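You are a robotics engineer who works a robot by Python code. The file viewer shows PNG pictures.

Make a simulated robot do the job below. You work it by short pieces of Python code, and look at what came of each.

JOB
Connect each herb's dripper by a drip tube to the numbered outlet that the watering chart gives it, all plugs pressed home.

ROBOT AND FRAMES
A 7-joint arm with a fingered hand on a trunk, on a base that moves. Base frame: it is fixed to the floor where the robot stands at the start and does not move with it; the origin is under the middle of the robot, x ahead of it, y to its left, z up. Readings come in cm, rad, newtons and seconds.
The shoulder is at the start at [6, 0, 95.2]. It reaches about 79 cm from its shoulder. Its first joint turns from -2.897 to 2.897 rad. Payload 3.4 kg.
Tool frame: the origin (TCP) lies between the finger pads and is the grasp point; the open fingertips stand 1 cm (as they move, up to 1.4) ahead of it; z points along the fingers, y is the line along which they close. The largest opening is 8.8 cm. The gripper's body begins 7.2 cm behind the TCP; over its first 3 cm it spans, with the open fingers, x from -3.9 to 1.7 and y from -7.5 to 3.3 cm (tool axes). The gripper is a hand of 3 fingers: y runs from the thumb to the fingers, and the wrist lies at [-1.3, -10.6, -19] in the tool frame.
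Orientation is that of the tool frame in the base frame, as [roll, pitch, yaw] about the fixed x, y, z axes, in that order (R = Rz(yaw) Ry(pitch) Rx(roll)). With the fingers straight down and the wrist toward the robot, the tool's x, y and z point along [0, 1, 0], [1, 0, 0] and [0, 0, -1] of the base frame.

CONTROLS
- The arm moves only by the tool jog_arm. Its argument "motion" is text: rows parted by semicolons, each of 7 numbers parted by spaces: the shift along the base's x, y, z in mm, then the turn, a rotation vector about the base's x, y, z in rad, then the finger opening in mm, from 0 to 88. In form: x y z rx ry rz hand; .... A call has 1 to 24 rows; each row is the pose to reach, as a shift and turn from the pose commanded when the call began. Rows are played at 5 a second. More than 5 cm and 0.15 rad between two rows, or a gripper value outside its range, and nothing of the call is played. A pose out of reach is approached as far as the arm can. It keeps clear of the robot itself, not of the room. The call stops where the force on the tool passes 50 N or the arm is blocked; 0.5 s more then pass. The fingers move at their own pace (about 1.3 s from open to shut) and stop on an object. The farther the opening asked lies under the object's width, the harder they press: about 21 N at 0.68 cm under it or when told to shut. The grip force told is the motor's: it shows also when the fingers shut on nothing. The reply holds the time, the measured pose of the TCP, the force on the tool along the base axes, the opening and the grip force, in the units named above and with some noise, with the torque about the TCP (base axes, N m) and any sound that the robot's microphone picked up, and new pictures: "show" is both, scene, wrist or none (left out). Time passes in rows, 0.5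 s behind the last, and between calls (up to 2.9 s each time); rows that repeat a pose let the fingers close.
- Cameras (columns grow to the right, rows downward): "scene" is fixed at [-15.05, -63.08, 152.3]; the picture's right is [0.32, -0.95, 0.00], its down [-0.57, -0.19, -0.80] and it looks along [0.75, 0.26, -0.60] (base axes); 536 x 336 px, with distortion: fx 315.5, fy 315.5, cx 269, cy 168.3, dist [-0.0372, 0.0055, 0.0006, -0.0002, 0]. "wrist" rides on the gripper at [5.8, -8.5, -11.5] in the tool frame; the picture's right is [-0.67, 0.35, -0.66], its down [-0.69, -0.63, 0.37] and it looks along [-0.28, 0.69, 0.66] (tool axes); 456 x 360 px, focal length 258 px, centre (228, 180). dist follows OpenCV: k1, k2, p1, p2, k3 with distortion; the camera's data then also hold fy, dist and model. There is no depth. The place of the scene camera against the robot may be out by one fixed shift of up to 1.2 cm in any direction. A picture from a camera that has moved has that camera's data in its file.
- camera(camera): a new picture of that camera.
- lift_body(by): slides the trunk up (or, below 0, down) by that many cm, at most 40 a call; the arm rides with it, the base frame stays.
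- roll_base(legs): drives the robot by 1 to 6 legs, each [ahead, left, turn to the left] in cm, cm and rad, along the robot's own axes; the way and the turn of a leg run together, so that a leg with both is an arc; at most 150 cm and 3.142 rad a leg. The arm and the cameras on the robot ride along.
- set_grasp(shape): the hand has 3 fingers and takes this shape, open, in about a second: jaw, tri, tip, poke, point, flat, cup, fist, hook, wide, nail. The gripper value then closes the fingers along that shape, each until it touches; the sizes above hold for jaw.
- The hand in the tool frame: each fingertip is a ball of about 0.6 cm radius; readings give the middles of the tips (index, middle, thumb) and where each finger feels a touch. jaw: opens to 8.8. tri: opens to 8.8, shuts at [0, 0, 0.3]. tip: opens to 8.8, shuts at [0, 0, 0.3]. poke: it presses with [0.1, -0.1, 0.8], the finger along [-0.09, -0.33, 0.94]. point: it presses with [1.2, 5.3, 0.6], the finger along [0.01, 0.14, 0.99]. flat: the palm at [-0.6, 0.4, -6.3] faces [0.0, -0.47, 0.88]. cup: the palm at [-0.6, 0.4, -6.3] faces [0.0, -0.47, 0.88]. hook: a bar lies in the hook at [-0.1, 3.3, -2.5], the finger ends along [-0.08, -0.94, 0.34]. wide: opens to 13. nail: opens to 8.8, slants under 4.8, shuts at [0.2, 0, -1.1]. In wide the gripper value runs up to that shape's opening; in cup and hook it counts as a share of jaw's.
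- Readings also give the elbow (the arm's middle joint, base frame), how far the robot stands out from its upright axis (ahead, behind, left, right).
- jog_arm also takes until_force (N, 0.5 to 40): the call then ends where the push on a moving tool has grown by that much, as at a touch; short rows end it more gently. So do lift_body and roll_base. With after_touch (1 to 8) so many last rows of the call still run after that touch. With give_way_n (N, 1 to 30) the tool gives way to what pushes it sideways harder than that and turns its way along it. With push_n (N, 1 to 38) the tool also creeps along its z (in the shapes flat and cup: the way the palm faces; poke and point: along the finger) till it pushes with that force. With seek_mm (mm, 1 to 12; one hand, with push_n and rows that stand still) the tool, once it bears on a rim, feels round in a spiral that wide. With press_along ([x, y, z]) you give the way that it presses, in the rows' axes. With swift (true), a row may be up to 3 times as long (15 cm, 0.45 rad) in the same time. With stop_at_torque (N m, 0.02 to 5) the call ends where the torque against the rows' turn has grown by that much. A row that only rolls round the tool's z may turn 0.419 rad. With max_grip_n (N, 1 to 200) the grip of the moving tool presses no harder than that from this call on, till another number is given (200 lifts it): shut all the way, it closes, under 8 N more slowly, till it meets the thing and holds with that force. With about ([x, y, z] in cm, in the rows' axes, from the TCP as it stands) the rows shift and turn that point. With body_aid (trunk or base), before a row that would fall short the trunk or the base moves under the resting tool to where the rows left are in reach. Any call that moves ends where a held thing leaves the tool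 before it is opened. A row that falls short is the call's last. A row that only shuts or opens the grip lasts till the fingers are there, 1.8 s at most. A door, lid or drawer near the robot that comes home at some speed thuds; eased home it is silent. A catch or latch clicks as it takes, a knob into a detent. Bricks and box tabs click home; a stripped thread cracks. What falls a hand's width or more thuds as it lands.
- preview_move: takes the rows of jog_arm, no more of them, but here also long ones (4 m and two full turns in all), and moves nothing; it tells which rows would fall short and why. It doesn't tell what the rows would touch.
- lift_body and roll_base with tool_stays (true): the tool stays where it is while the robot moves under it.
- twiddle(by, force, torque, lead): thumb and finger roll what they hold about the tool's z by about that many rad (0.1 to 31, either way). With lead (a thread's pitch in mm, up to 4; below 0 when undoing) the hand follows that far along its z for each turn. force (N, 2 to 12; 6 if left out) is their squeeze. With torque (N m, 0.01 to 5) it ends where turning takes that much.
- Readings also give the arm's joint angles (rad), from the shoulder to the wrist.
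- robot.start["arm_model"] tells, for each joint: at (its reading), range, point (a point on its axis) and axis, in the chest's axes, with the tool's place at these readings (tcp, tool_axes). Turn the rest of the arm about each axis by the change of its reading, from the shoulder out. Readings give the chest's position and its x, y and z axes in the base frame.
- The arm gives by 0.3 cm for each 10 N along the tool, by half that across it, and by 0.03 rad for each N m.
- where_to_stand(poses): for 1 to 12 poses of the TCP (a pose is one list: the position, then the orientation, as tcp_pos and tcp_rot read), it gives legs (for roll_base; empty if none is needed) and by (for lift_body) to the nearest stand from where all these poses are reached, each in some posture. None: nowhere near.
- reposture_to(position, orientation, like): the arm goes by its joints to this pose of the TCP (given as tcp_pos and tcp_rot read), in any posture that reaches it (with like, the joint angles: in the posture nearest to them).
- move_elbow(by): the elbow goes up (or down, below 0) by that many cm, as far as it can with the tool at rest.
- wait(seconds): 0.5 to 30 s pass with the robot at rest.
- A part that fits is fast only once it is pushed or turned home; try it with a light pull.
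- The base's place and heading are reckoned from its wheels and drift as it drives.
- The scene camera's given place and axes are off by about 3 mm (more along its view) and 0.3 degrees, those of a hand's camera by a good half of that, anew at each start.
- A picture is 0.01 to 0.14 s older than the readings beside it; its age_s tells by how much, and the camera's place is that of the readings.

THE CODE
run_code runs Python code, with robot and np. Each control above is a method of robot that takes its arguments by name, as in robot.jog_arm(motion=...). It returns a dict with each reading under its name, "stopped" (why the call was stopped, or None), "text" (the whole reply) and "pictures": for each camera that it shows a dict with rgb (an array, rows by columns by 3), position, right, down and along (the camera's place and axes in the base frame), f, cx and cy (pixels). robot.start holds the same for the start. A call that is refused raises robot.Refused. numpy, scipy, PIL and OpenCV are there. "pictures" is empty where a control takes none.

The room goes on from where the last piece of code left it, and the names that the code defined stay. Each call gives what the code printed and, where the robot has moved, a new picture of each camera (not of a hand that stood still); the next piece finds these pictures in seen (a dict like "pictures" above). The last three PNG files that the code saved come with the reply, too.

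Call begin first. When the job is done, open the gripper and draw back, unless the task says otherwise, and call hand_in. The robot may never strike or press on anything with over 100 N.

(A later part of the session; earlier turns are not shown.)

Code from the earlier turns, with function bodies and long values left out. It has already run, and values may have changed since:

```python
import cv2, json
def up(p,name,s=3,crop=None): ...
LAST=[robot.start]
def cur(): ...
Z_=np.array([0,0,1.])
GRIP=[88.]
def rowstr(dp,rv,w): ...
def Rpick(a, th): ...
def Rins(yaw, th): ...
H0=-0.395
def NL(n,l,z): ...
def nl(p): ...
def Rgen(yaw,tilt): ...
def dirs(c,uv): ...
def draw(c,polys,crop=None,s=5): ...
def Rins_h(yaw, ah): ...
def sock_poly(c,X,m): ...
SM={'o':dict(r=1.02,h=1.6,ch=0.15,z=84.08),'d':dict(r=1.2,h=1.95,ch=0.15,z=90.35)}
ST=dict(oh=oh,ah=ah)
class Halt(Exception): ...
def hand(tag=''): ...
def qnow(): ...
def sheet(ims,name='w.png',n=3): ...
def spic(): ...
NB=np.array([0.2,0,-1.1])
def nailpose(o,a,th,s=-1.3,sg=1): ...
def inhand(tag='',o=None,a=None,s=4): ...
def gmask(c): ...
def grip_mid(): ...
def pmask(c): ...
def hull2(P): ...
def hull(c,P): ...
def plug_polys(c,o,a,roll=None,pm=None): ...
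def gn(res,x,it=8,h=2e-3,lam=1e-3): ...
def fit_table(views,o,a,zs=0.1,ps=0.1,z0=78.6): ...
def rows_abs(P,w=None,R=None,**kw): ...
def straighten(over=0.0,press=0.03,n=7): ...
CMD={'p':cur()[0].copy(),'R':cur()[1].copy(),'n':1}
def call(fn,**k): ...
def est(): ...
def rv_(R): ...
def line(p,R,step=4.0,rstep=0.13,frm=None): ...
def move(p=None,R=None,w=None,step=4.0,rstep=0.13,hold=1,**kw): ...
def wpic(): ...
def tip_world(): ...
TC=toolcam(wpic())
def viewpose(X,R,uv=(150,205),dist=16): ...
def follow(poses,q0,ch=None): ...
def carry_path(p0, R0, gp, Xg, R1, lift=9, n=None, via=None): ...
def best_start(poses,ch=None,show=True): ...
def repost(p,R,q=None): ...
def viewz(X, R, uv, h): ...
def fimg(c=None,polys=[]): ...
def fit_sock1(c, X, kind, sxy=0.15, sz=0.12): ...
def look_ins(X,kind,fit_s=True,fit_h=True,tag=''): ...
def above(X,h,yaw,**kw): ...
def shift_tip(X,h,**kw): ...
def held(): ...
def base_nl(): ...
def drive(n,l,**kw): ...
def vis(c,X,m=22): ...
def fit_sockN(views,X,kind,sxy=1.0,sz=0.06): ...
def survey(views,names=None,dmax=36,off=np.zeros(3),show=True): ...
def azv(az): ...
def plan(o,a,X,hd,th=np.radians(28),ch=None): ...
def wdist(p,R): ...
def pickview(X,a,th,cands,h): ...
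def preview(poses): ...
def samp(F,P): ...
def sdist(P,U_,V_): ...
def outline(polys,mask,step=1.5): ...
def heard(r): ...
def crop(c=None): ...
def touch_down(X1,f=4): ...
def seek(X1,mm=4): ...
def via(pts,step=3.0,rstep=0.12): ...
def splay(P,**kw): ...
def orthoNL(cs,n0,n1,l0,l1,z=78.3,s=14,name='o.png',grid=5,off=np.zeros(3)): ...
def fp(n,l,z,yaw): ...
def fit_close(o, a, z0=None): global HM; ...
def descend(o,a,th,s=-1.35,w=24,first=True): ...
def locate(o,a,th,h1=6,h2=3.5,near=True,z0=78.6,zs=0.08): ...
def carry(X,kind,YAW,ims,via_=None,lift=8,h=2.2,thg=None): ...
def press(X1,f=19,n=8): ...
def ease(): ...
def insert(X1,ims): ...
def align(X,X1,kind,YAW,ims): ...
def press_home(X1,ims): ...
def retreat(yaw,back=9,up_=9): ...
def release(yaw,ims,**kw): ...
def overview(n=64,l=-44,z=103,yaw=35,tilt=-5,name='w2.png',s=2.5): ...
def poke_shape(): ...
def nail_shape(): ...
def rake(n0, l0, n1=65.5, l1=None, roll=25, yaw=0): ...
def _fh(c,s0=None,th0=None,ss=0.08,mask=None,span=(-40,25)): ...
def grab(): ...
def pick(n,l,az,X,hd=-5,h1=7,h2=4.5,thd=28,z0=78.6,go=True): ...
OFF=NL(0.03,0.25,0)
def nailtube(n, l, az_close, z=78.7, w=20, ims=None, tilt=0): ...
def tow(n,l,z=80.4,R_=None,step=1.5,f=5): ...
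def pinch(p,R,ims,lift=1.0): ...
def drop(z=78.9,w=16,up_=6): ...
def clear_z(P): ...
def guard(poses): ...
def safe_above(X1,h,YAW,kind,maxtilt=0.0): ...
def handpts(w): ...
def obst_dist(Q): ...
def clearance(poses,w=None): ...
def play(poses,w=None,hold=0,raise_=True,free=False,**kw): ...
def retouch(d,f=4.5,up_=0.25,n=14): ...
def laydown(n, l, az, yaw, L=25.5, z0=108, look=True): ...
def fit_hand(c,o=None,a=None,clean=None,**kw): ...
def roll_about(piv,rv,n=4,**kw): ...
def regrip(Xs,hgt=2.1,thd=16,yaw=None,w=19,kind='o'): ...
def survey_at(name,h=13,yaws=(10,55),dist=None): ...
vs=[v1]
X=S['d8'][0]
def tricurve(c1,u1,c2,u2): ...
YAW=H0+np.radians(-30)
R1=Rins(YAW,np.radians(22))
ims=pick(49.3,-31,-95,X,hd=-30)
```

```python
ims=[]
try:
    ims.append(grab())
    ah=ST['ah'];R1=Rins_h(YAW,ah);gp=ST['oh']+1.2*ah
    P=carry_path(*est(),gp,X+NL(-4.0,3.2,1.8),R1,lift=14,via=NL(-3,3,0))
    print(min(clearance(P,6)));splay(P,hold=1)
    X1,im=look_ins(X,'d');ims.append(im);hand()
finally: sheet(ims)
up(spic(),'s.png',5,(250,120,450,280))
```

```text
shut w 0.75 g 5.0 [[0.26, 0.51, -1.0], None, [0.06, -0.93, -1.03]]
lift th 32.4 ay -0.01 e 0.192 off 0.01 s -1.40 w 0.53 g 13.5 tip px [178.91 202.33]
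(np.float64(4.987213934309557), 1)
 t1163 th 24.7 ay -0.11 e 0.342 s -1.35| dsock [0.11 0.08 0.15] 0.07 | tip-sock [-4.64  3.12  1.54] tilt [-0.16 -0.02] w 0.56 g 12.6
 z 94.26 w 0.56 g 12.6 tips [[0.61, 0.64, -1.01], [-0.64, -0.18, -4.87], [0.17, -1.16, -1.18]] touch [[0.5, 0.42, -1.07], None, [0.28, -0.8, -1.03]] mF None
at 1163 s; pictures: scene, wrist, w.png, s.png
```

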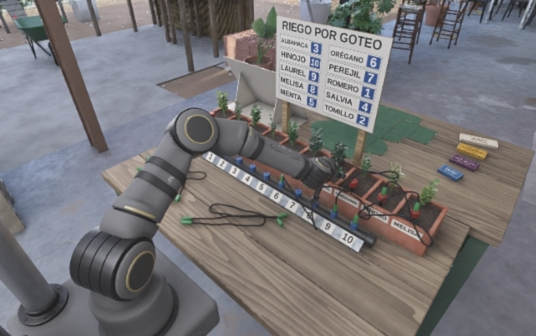

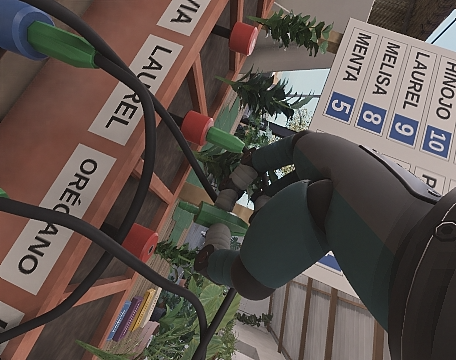

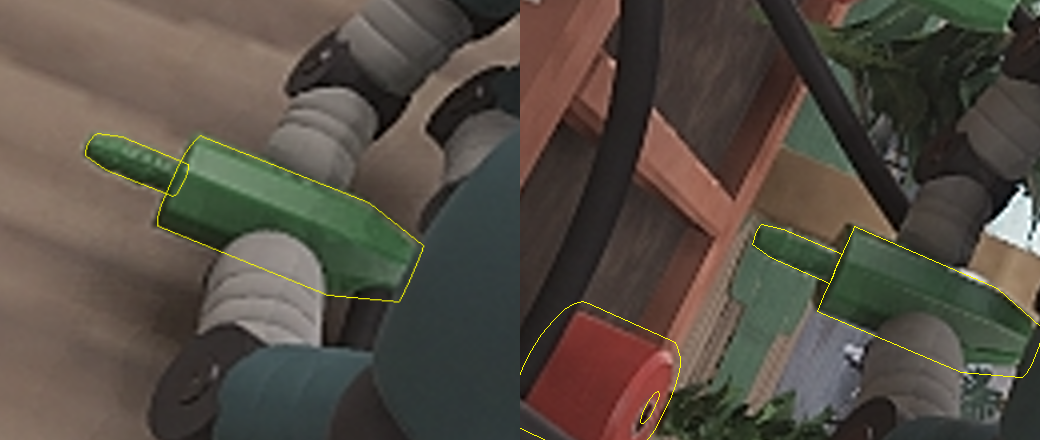

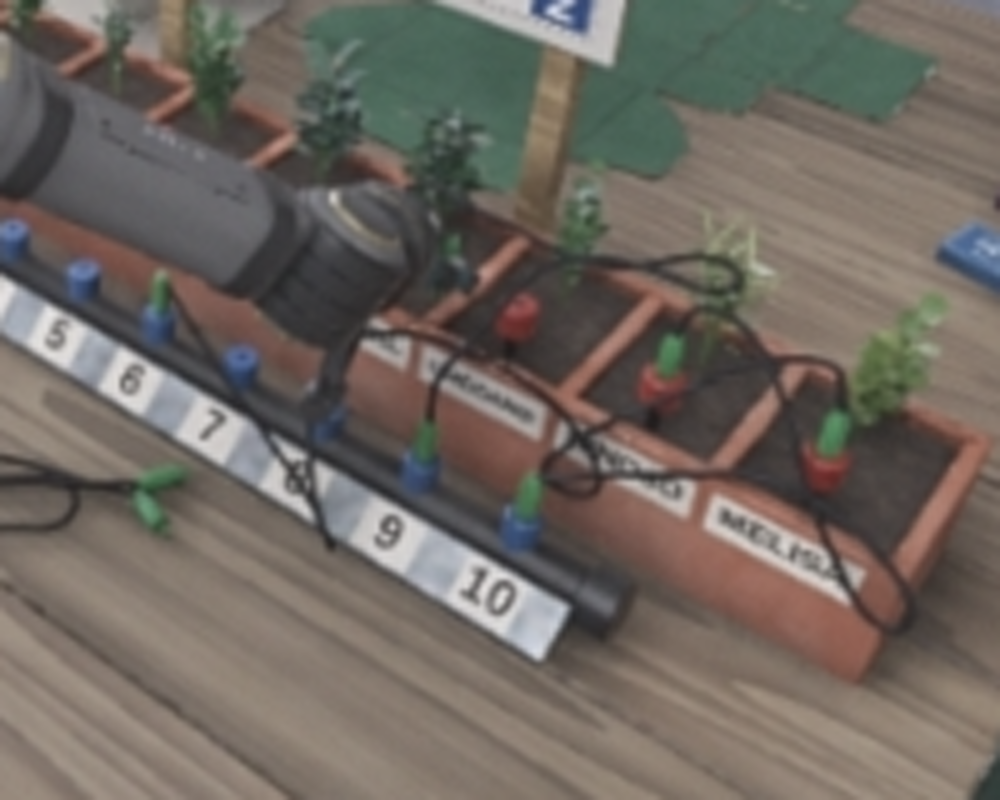

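```python
ims=[]
safe_above(X,0.9,YAW,'d')
X1,im=look_ins(X,'d');ims.append(im);hand();sheet(ims)
```

```text
t1164 th 24.5 ay -0.10 e 0.300 s -1.31| dsock [0.02 0.36 0.08] 0.67 | tip-sock [-0.07 -0.3   0.86] tilt [0.   0.01] w 0.55 g 13.3
 z 93.74 w 0.55 g 13.3 tips [[0.61, 0.64, -1.01], [-0.64, -0.18, -4.87], [0.17, -1.16, -1.18]] touch [[0.49, 0.42, -1.02], None, [0.31, -0.85, -1.17]] mF None
at 1164 s; pictures: scene, wrist, w.png
```

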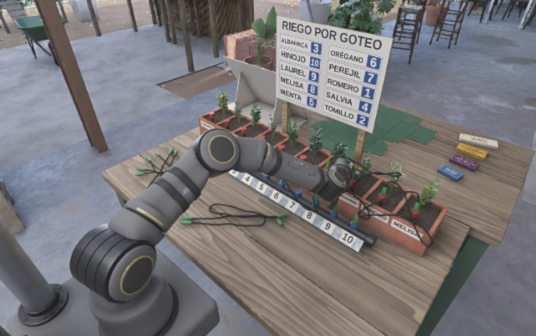

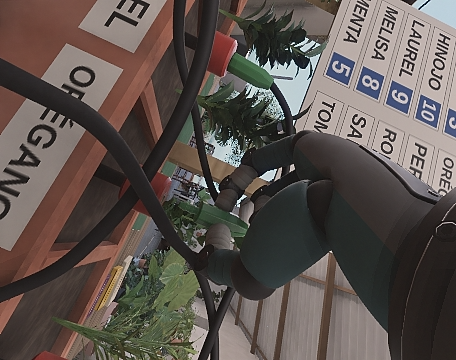

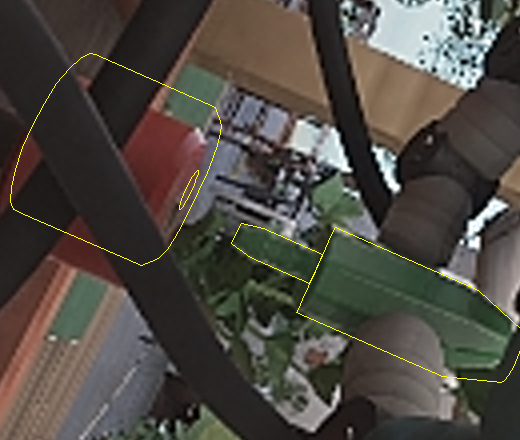

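```python
ims=[];c=ST['c'];ims.append(draw(c,sock_poly(c,X,SM['d']),(120,145,250,255),4))
dep=touch_down(X,4.5);ims.append(crop());hand();sheet(ims)
```

```text
touch: depth 0.05 F [0.9, 0.8, 1.4] g 12.4 stopped in row 14: the force on the tool changed b []
 z 92.74 w 0.55 g 12.4 tips [[0.61, 0.64, -1.01], [-0.64, -0.18, -4.87], [0.1, -1.15, -1.19]] touch [[0.45, 0.41, -1.05], None, [0.19, -0.68, -1.18]] mF None
at 1168 s; pictures: scene, wrist, w.png
```

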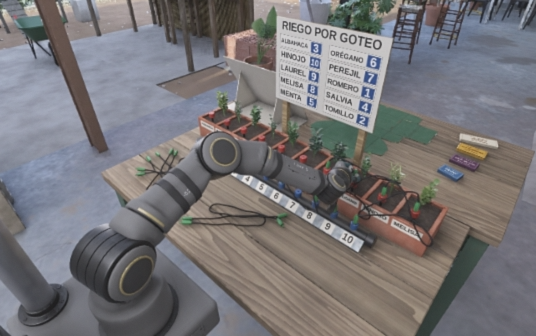

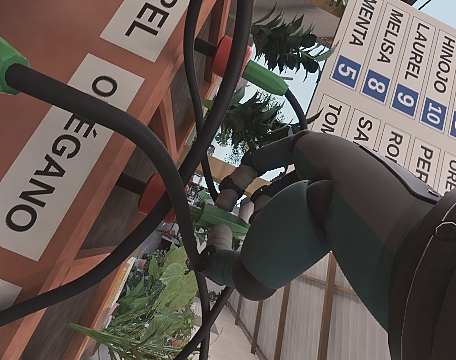

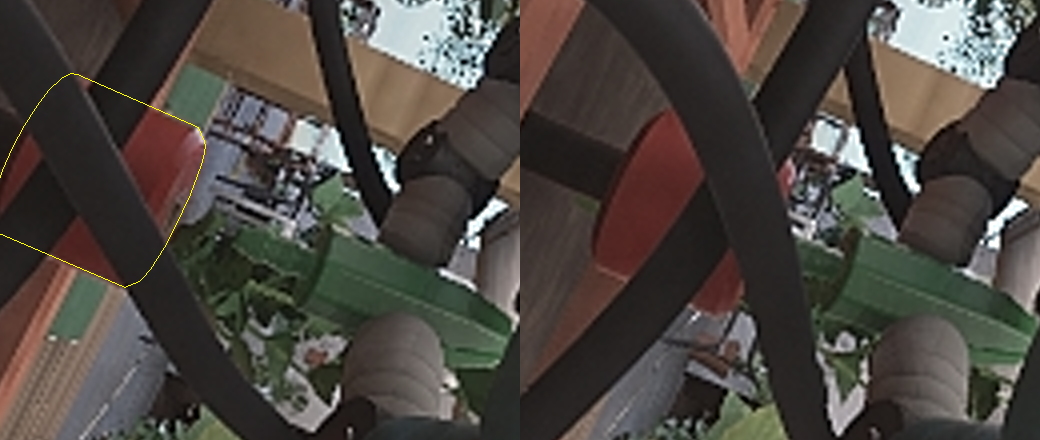

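```python
ims=[]
dep,r=seek(X,4);ims.append(crop());hand();sheet(ims)
```

```text
seek: depth 1.46 [ 0.5   0.43 -1.59] F [2.2, 0.23, 6.32] stopped in row 9: it sank and bears again, or is held from two sides; the commanded pose i []
 z 91.15 w 0.27 g 13.2 tips [[0.27, 0.44, -1.02], [-0.64, -0.18, -4.87], [-0.59, -1.08, -1.33]] touch [[0.02, 0.19, -0.88], None, [-0.31, -0.86, -1.32]] mF [2.2, 0.23, 6.32]
at 1176 s; pictures: scene, wrist, w.png
```

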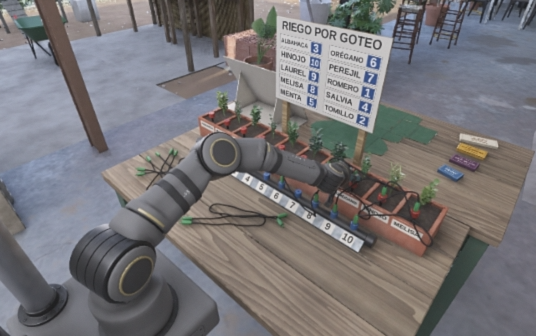

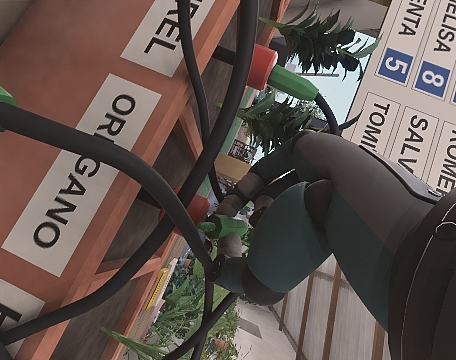

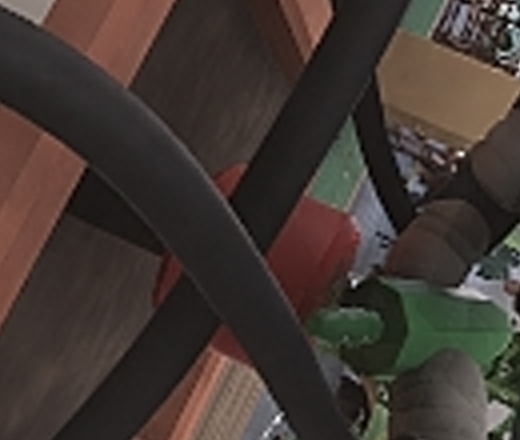

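```python
ims=[]
r=move(est()[0]+NL(-0.3,-0.3,1.4),step=0.3,hold=1,raise_=False,free=True);hand();ims.append(crop())
ST['ah']=np.array([np.cos(-0.3),0,np.sin(-0.3)])
X1,im=look_ins(X,'d',fit_s=False);ims.append(im);sheet(ims)
```

```text
z 92.16 w 0.34 g 12.9 tips [[0.41, 0.59, -1.02], [-0.64, -0.18, -4.87], [-0.1, -1.23, -1.18]] touch [[0.16, 0.31, -1.0], None, [0.01, -0.92, -1.19]] mF None
 t1177 th -13.2 ay -0.13 e 0.801 s -1.31| dsock [0. 0. 0.] 0.00 | tip-sock [-1.27  0.73  0.71] tilt [-0.65  0.27] w 0.34 g 12.9
at 1177 s; pictures: scene, wrist, w.png
```

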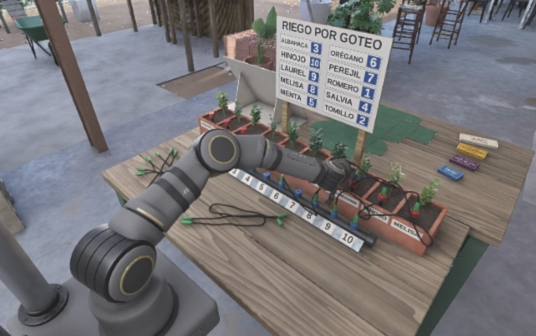

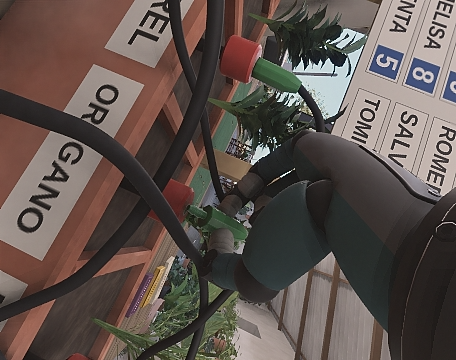

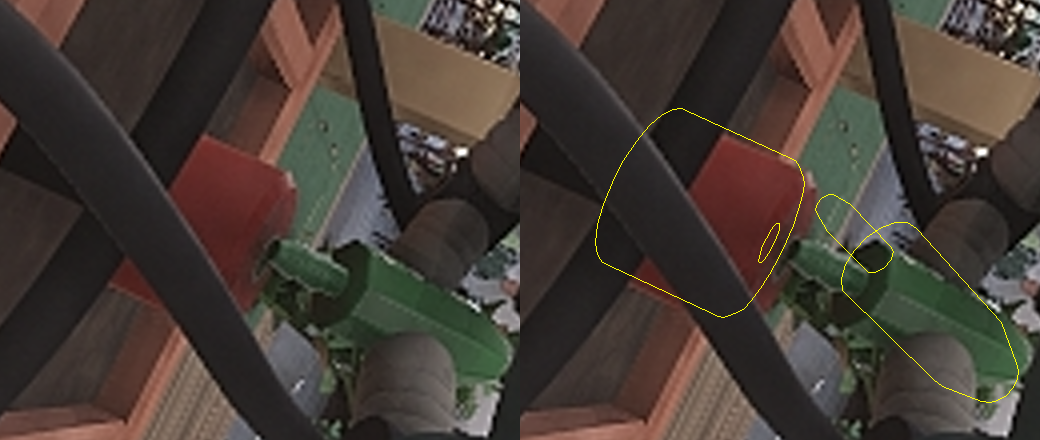

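```python
def putback(n,l,az,back=NL(-4,3,1.5),thd=0,z=79.3):
    p,R=est();p1=p+back
    R0=Rpick(azv(az),np.radians(thd));p0=NL(n,l,z)-R0@NB
    P=line(p1,R,1.0)+carry_path(p0,R0,NB,p1+R@NB,R,lift=10)[::-1][1:]+[(p0+1.0*Z_,R0)]
    splay(P,hold=1,raise_=False);hand('back')
    play(line(p0,R0,0.3),until_force=3,raise_=False);move(w=24,hold=3,free=True);move(est()[0]+[0,0,6])
putback(54,-31,140,thd=5)
c=overview(52,-34,98)
```

```text
back z 78.94 w 0.36 g 13.1 tips [[0.41, 0.59, -1.02], [-0.64, -0.18, -4.87], [0.03, -1.25, -1.19]] touch [[0.13, 0.27, -1.01], None, [0.05, -0.91, -1.11]] mF None
[ 54.24 -19.44  78.65] az -112 314 len 4.3
[ 65.94 -20.19  78.65] az -152 333 len 6.2
at 1188 s; pictures: scene, wrist, w2.png
```

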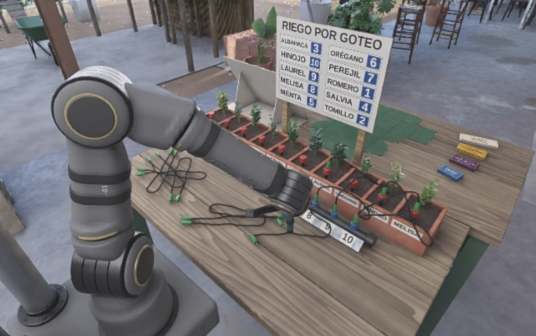

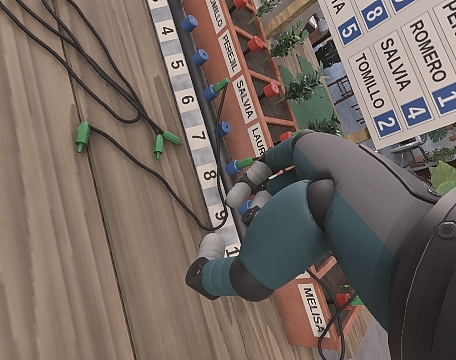

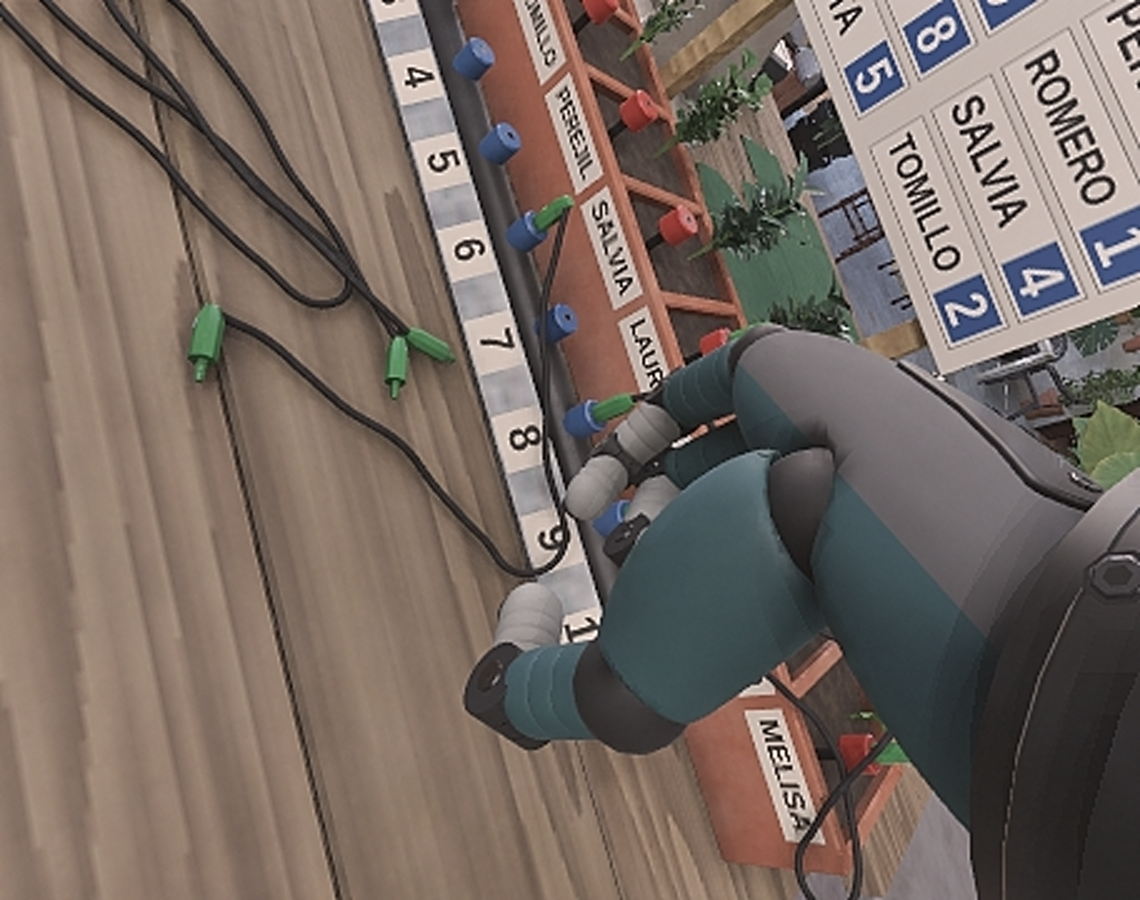

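```python
def pick(n,l,az,X,hd=-5,h1=7,h2=4.5,thd=28,z0=78.6,w=24,s=-1.35):
    th=np.radians(thd);a=azv(az);o=NL(n,l,z0)+1.2*a
    pl=plan(o,a,X,hd,th);print('plan',pl[0],pl[1],pl[2]);print('now',qnow())
    splay(via([(nailpose(o,a,th)[0]+[0,0,15],Rpick(a,th))]),w=24)
    o,a,ims=locate(o,a,th,h1=h1,h2=h2,z0=z0);ST['oa']=(o,a)
    descend(o,a,th,s=s,w=w);ims=[cv2.resize(i,(520,440)) for i in ims+[fimg()]]
    t=preview(carry_path(*est(),NB,X+4*Z_,Rins(H0+np.radians(hd),th))+[(X+1.2*Z_-Rins(H0+np.radians(hd),0.3)@NB,Rins(H0+np.radians(hd),0.3))]);print(t)
    if 'every row' not in t: sheet(ims);raise Halt(t)
    return ims
splay(via([(NL(54,-24,98),Rgen(100,0))]),w=24);print(qnow())
ims=pick(54.2,-19.4,-112,X,hd=-25,w=18);print(qnow())
sheet(ims)
```

```text
[-0.44  0.56 -0.86  1.8  -2.2  -1.5   0.65]
plan 0.17381243095824553 [-0.02  1.21  0.28  1.11 -0.22  1.64 -2.28] (np.float64(0.28), np.float64(0.33), array([ 0.88,  1.5 ,  1.17,  1.21, -0.2 , -0.03, -2.46]))
now [-0.44  0.56 -0.86  1.8  -2.2  -1.5   0.65]
plug [ 53.96 -20.33  78.54] az -111 pitch 0.00 e 0.067
close fit d [0.1  0.09 0.  ] e 0.030
down: tips z 78.80 touch None F [-0.1, -0.6, 1.1] True
every row is in reach
[-0.49  1.44 -0.59  0.96 -2.6  -1.7   0.48]
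at 1200 s; pictures: scene, wrist, w.png
```

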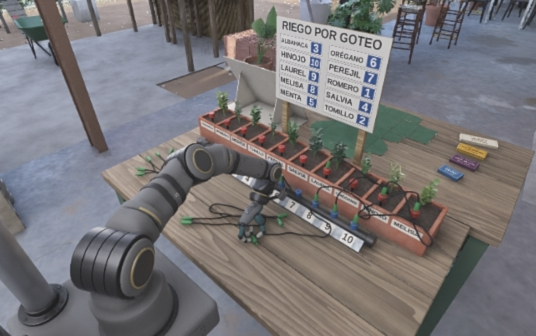

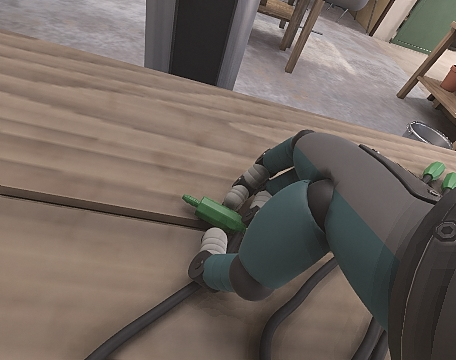

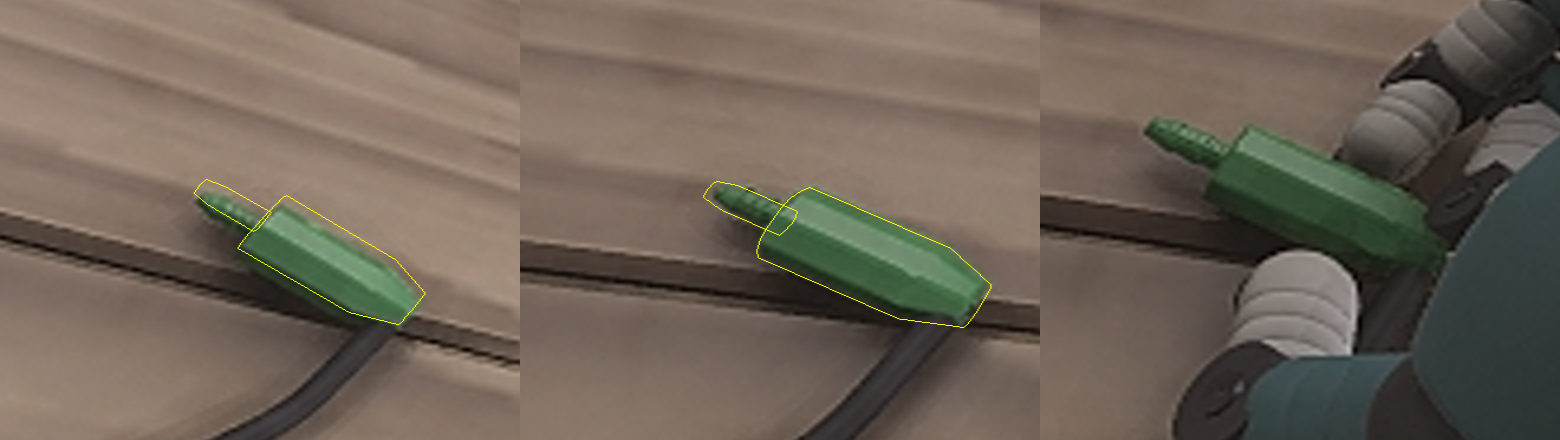

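```python
def rel(rows,**kw):
    r=call('jog_arm',motion=';'.join(rowstr(np.array(d,float),np.zeros(3),GRIP[0]) for d in rows),**kw)
    if r['stopped'] or 'push_n' in kw: pm,Rm=cur();CMD.update(p=pm.copy(),R=Rm.copy(),n=1)
    else: CMD['p']=CMD['p']+np.array(rows[-1],float)
    return r
def taps(pat,v,dz=0.32,up_=0.3,fmax=1.6):
    # starts barely touching the top; v: horizontal view direction; returns True once the tip sinks without force
    u=np.cross(Z_,v);at=np.zeros(3)
    for a,b in pat:
        t=a*v+b*u;U=up_*Z_
        rows=[at*[1,1,0]+U,t+U,t+U,t+0.1*Z_,t-0.1*Z_,t-dz*Z_,t-dz*Z_,t-dz*Z_,t-dz*Z_]
        r=rel([x-at for x in rows]);at=rows[-1];F=np.array(r['mean force']);print('tap',a,b,'F(v,u,z) %.1f %.1f %.1f'%(F@v,F@u,F[2]),'w',r['width'],'tx',r['fingertips'][2][0])
        if r['stopped'] or not held(): raise Halt('tap stopped')
        if F[2]<fmax: return True
    rel([-at*[0,0,1]+0.2*Z_,-at+0.2*Z_,-at,-at]);return False
def viewdir(X):
    p,R=est();v=(X-(p+R@TC['position']))*[1,1,0];return v/np.linalg.norm(v)
ims=[]
try:
    ims.append(grab())
    ah=ST['ah'];R1=Rins_h(YAW,ah);gp=ST['oh']+1.2*ah
    P=carry_path(*est(),gp,X+NL(-4.0,3.2,1.8),R1,lift=14,via=NL(-3,0,0))
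    print(min(clearance(P,6)));splay(P,hold=1)
    X1,im=look_ins(X,'d',fit_s=False);ims.append(im)
    safe_above(X,0.6,YAW,'d')
    X1,im=look_ins(X,'d',fit_s=False);ims.append(im);hand()
finally: sheet(ims)
```

```text
shut w 0.8 g 4.6 [[0.26, 0.46, -1.03], None, [0.48, -0.85, -0.86]]
lift th 36.8 ay -0.02 e 0.215 off 0.06 s -1.40 w 0.6 g 9.2 tip px [179.41 206.57]
(np.float64(5.0670798598773334), 1)
 t1208 th 26.8 ay -0.04 e 0.487 s -1.41| dsock [0. 0. 0.] 0.00 | tip-sock [-4.41  3.21  2.09] tilt [-0.15  0.07] w 0.49 g 20.0
 t1210 th 23.9 ay -0.04 e 0.524 s -1.40| dsock [0. 0. 0.] 0.00 | tip-sock [-0.07  0.05  0.6 ] tilt [-0.04  0.02] w 0.47 g 19.8
 z 93.26 w 0.47 g 19.8 tips [[0.32, 0.73, -1.05], [-0.71, -0.2, -4.95], [0.07, -1.11, -1.24]] touch [[0.17, 0.38, -0.9], None, [0.2, -0.86, -0.92]] mF None
at 1210 s; pictures: scene, wrist, w.png
```

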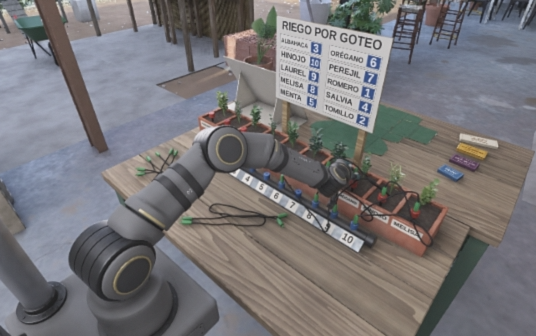

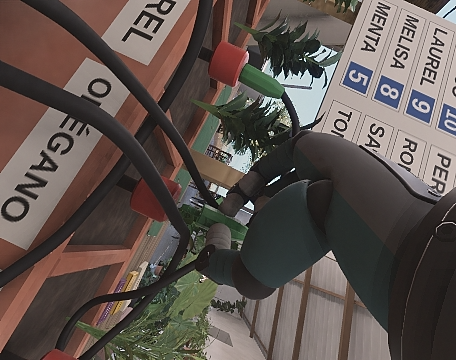

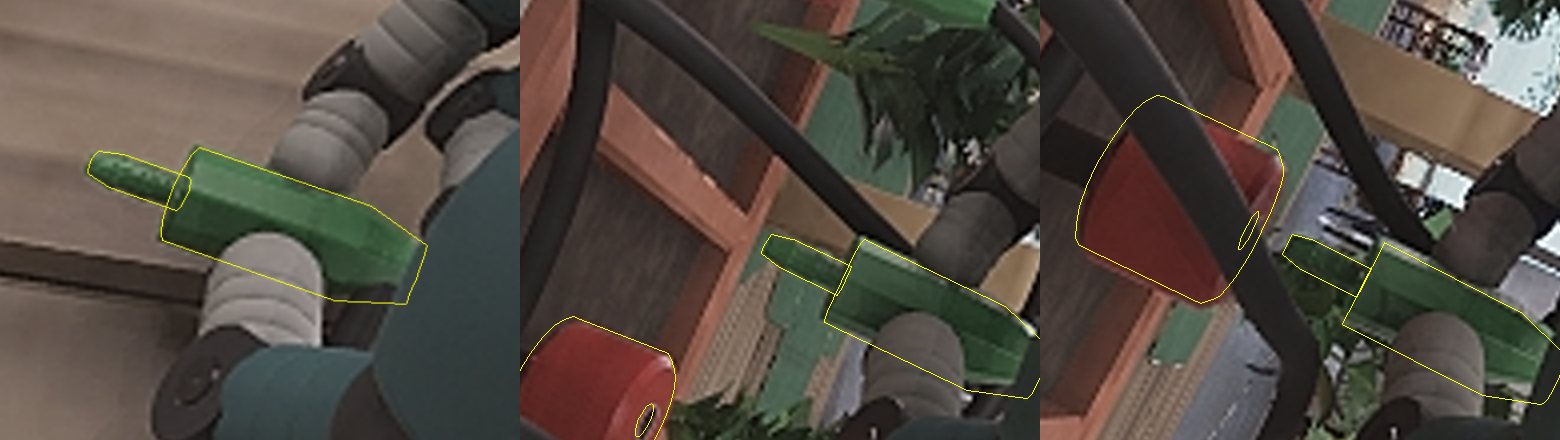

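```python
ims=[]
try:
    dep=touch_down(X,2.5);ims.append(crop())
    if dep<0.4:
        ok=taps([(0,0),(0.22,0),(-0.22,0),(0.44,0),(-0.44,0)],viewdir(X));print(ok);ims.append(crop())
finally: hand();sheet(ims)
```

```text
touch: depth 0.01 F [-1.3, -0.6, -1.6] g 20.0 stopped in row 9: the force on the tool changed by []
tap 0 0 F(v,u,z) -0.8 -1.9 3.1 w 0.43 tx -0.07
tap 0.22 0 F(v,u,z) -0.4 -1.1 2.8 w 0.39 tx -0.02
tap -0.22 0 F(v,u,z) 0.8 0.1 2.7 w 0.37 tx -0.02
tap 0.44 0 F(v,u,z) 1.3 -0.4 4.9 w 0.37 tx 0.03
tap -0.44 0 F(v,u,z) 0.9 0.4 4.9 w 0.24 tx -0.02
 z 92.59 w 0.24 g 19.9 tips [[0.34, 0.54, -1.13], [-0.71, -0.2, -4.95], [-0.02, -1.15, -1.03]] touch [[0.26, 0.15, -0.92], None, [0.13, -0.75, -0.72]] mF [0.97, 0.08, 4.94]
Traceback (most recent call last):
  File "code174", line 5, in <module>
    ok=taps([(0,0),(0.22,0),(-0.22,0),(0.44,0),(-0.44,0)],viewdir(X));print(ok);ims.append(crop())
  File "code173", line 13, in taps
    if r['stopped'] or not held(): raise Halt('tap stopped')
                                   ^^^^^^^^^^^^^^^^^^^^^^^^^
Halt: tap stopped
at 1222 s; pictures: scene, wrist, w.png
```

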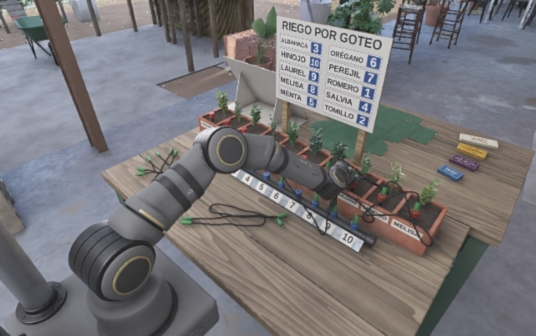

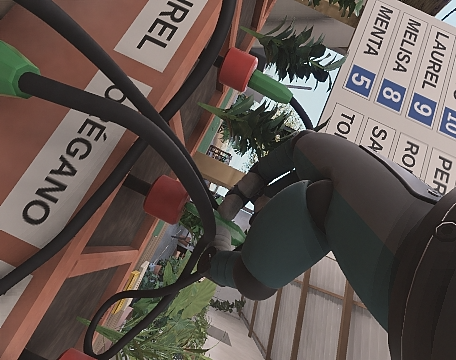

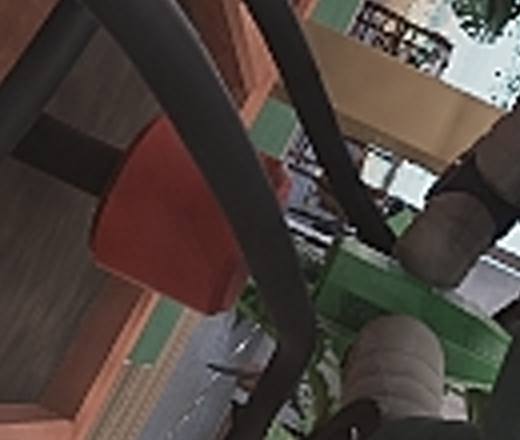

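```python
ims=[];v=viewdir(X);u=np.cross(Z_,v)
def held():
    t=LAST[0].get('touch');return bool(t and t[0] and t[2] and (LAST[0]['fingertips'][0][1]-LAST[0]['fingertips'][2][1])>1.35 and np.linalg.norm(np.array(t[0])-np.array(t[2]))>0.7)
try:
    rel([0.32*Z_],max_grip_n=11);hand()
    ok=taps([(0.35,-0.2),(0.35,0.15)],v);print(ok);ims.append(crop())
finally: hand();sheet(ims+[crop()])
```

```text
z 92.65 w 0.22 g 11.7 tips [[0.34, 0.54, -1.13], [-0.71, -0.2, -4.95], [-0.02, -1.17, -0.99]] touch [[0.21, 0.24, -0.94], None, [0.17, -0.76, -0.77]] mF None
tap 0.35 -0.2 F(v,u,z) 0.9 0.6 4.0 w 0.22 tx -0.02
tap 0.35 0.15 F(v,u,z) 0.8 0.1 5.1 w 0.22 tx -0.02
False
 z 92.73 w 0.19 g 11.3 tips [[0.34, 0.54, -1.13], [-0.71, -0.2, -4.95], [-0.02, -1.17, -0.99]] touch [[0.31, 0.22, -0.93], None, [0.13, -0.79, -0.6]] mF None
at 1228 s; pictures: scene, wrist, w.png
```

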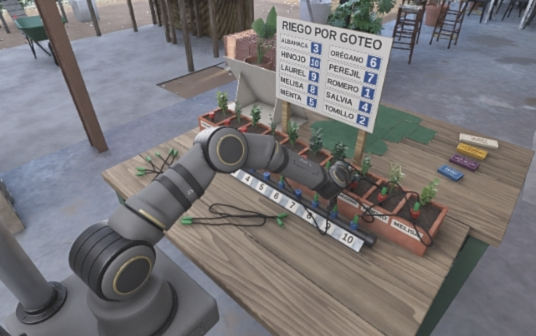

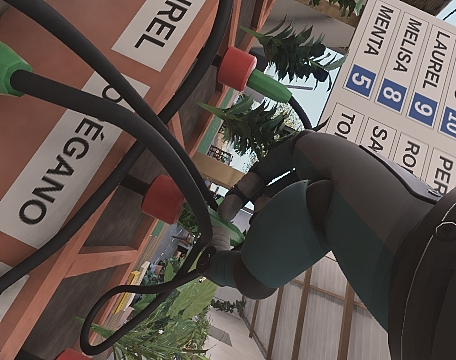

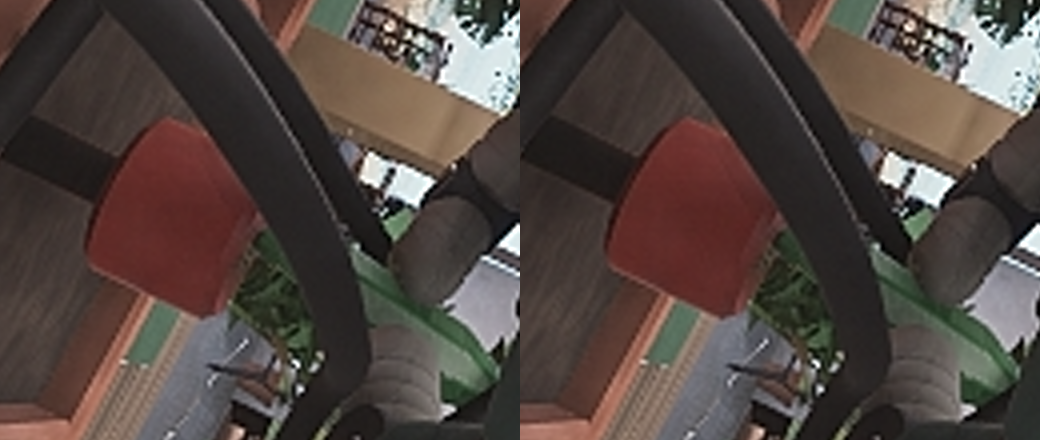

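```python
ims=[]
rel([0.3*Z_,0.6*Z_,0.9*Z_,0.9*Z_]);hand();ims.append(crop());sheet(ims)
up(spic(),'s.png',7,(300,140,420,240))
```

```text
z 93.59 w 0.19 g 10.7 tips [[0.34, 0.54, -1.13], [-0.71, -0.2, -4.95], [-0.02, -1.17, -0.99]] touch [[0.32, 0.17, -0.92], None, [0.13, -0.72, -0.65]] mF None
at 1229 s; pictures: scene, wrist, w.png, s.png
```

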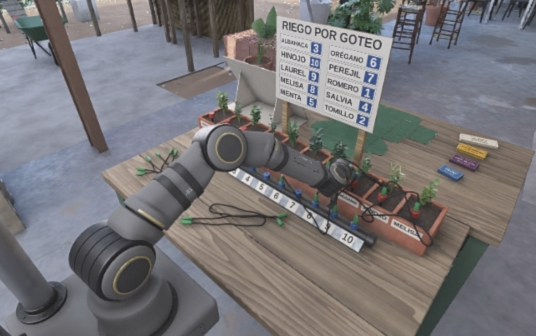

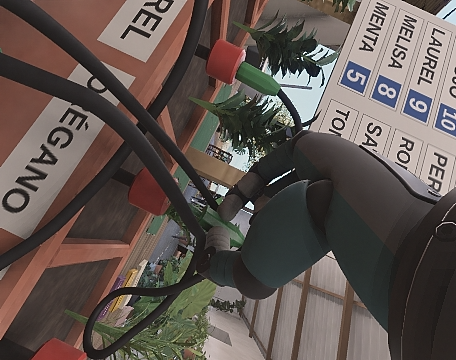

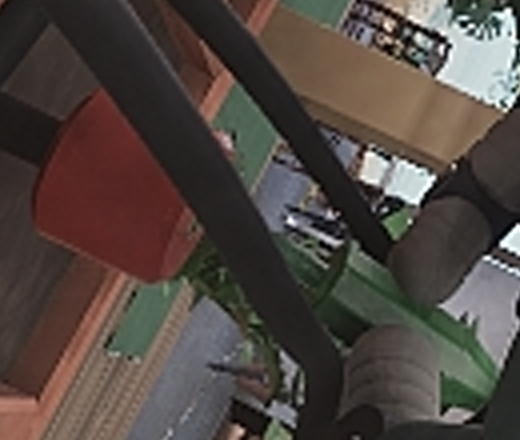

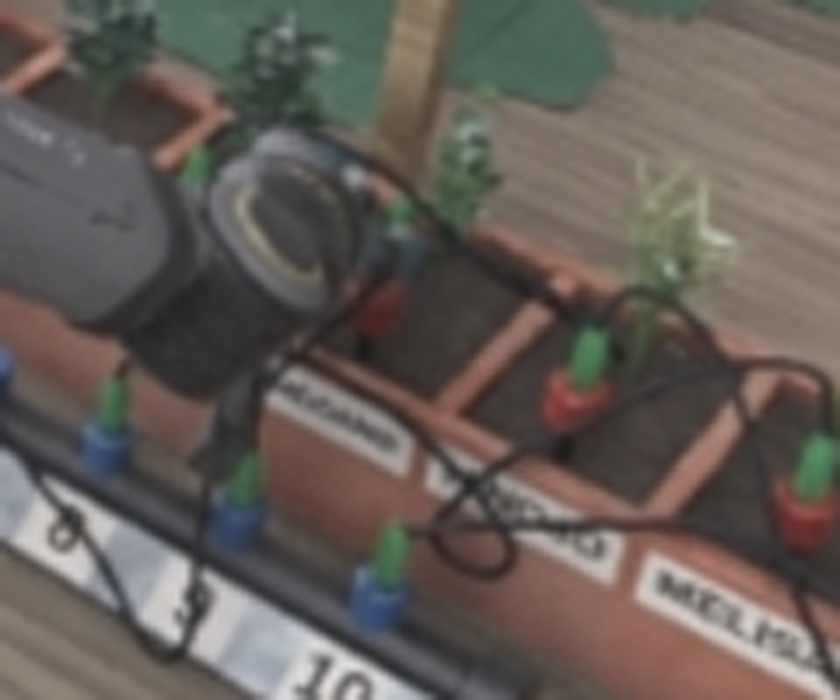

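```python
putback(53,-24,170,thd=10)
c=overview(52,-30,98);up(spic(),'s.png',5,(230,140,450,290))
```

```text
back z 79.36 w 0.15 g 10.6 tips [[0.34, 0.54, -1.13], [-0.71, -0.2, -4.95], [-0.02, -1.17, -0.99]] touch [[0.29, 0.14, -1.03], None, [0.12, -0.79, -0.56]] mF None
[ 66.38 -19.97  78.65] az 26 341 len 6.3
[ 54.3  -21.47  78.65] az -130 332 len 4.3
at 1241 s; pictures: scene, wrist, w2.png, s.png
```

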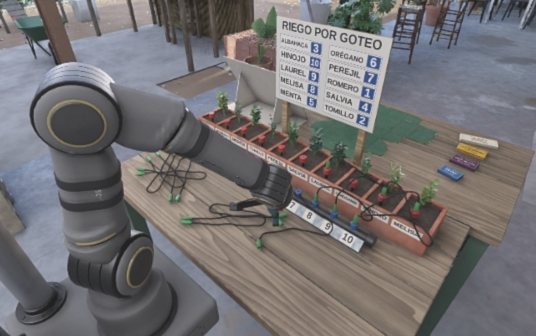

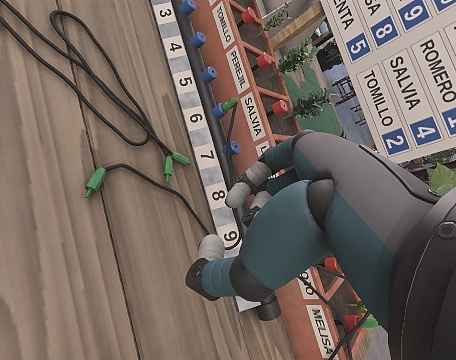

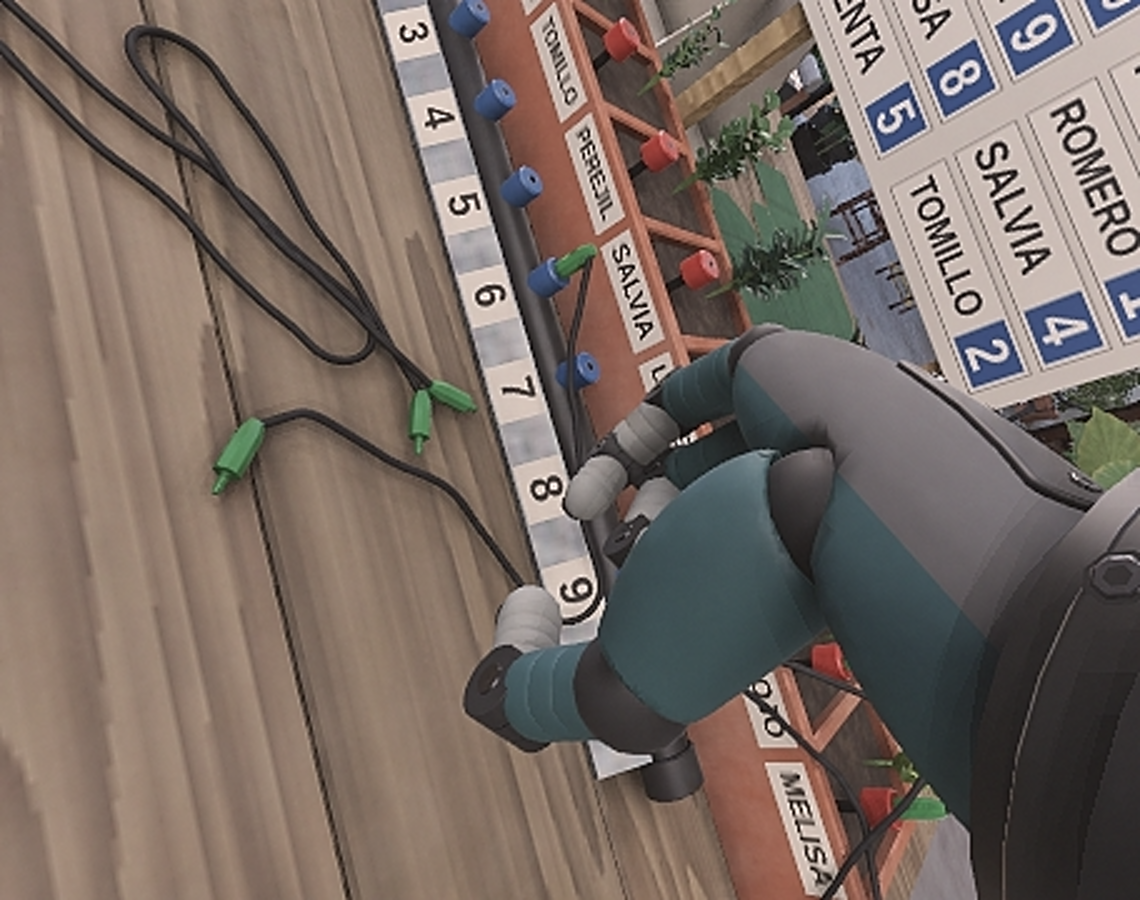

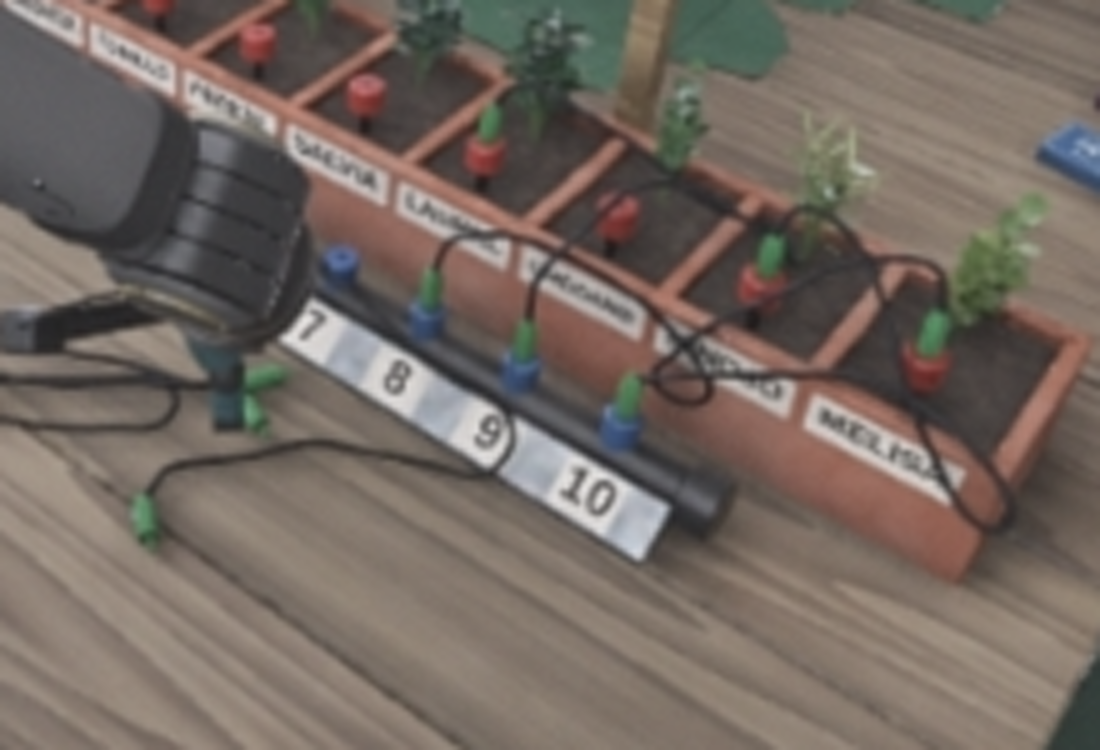

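```python
vs=[]
for (n,l,z,yw,tl) in [(80,-34,103,40,-10),(78,-28,101,-20,0)]:
    splay(via([(NL(n,l,z),Rgen(yw,tl))]),hold=1);vs.append(wpic())
S=survey(vs,names=['d8'],off=OFF);print(nl(X))
sheet([draw(c,[],None,2) for c in vs],n=2)
```

```text
d8 2 [ 84.96 -33.84  90.36] d [-0.18  0.05  0.01] e 0.046 r 1.20
[ 84.85 -33.77  90.35]
at 1246 s; pictures: scene, wrist, w.png
```

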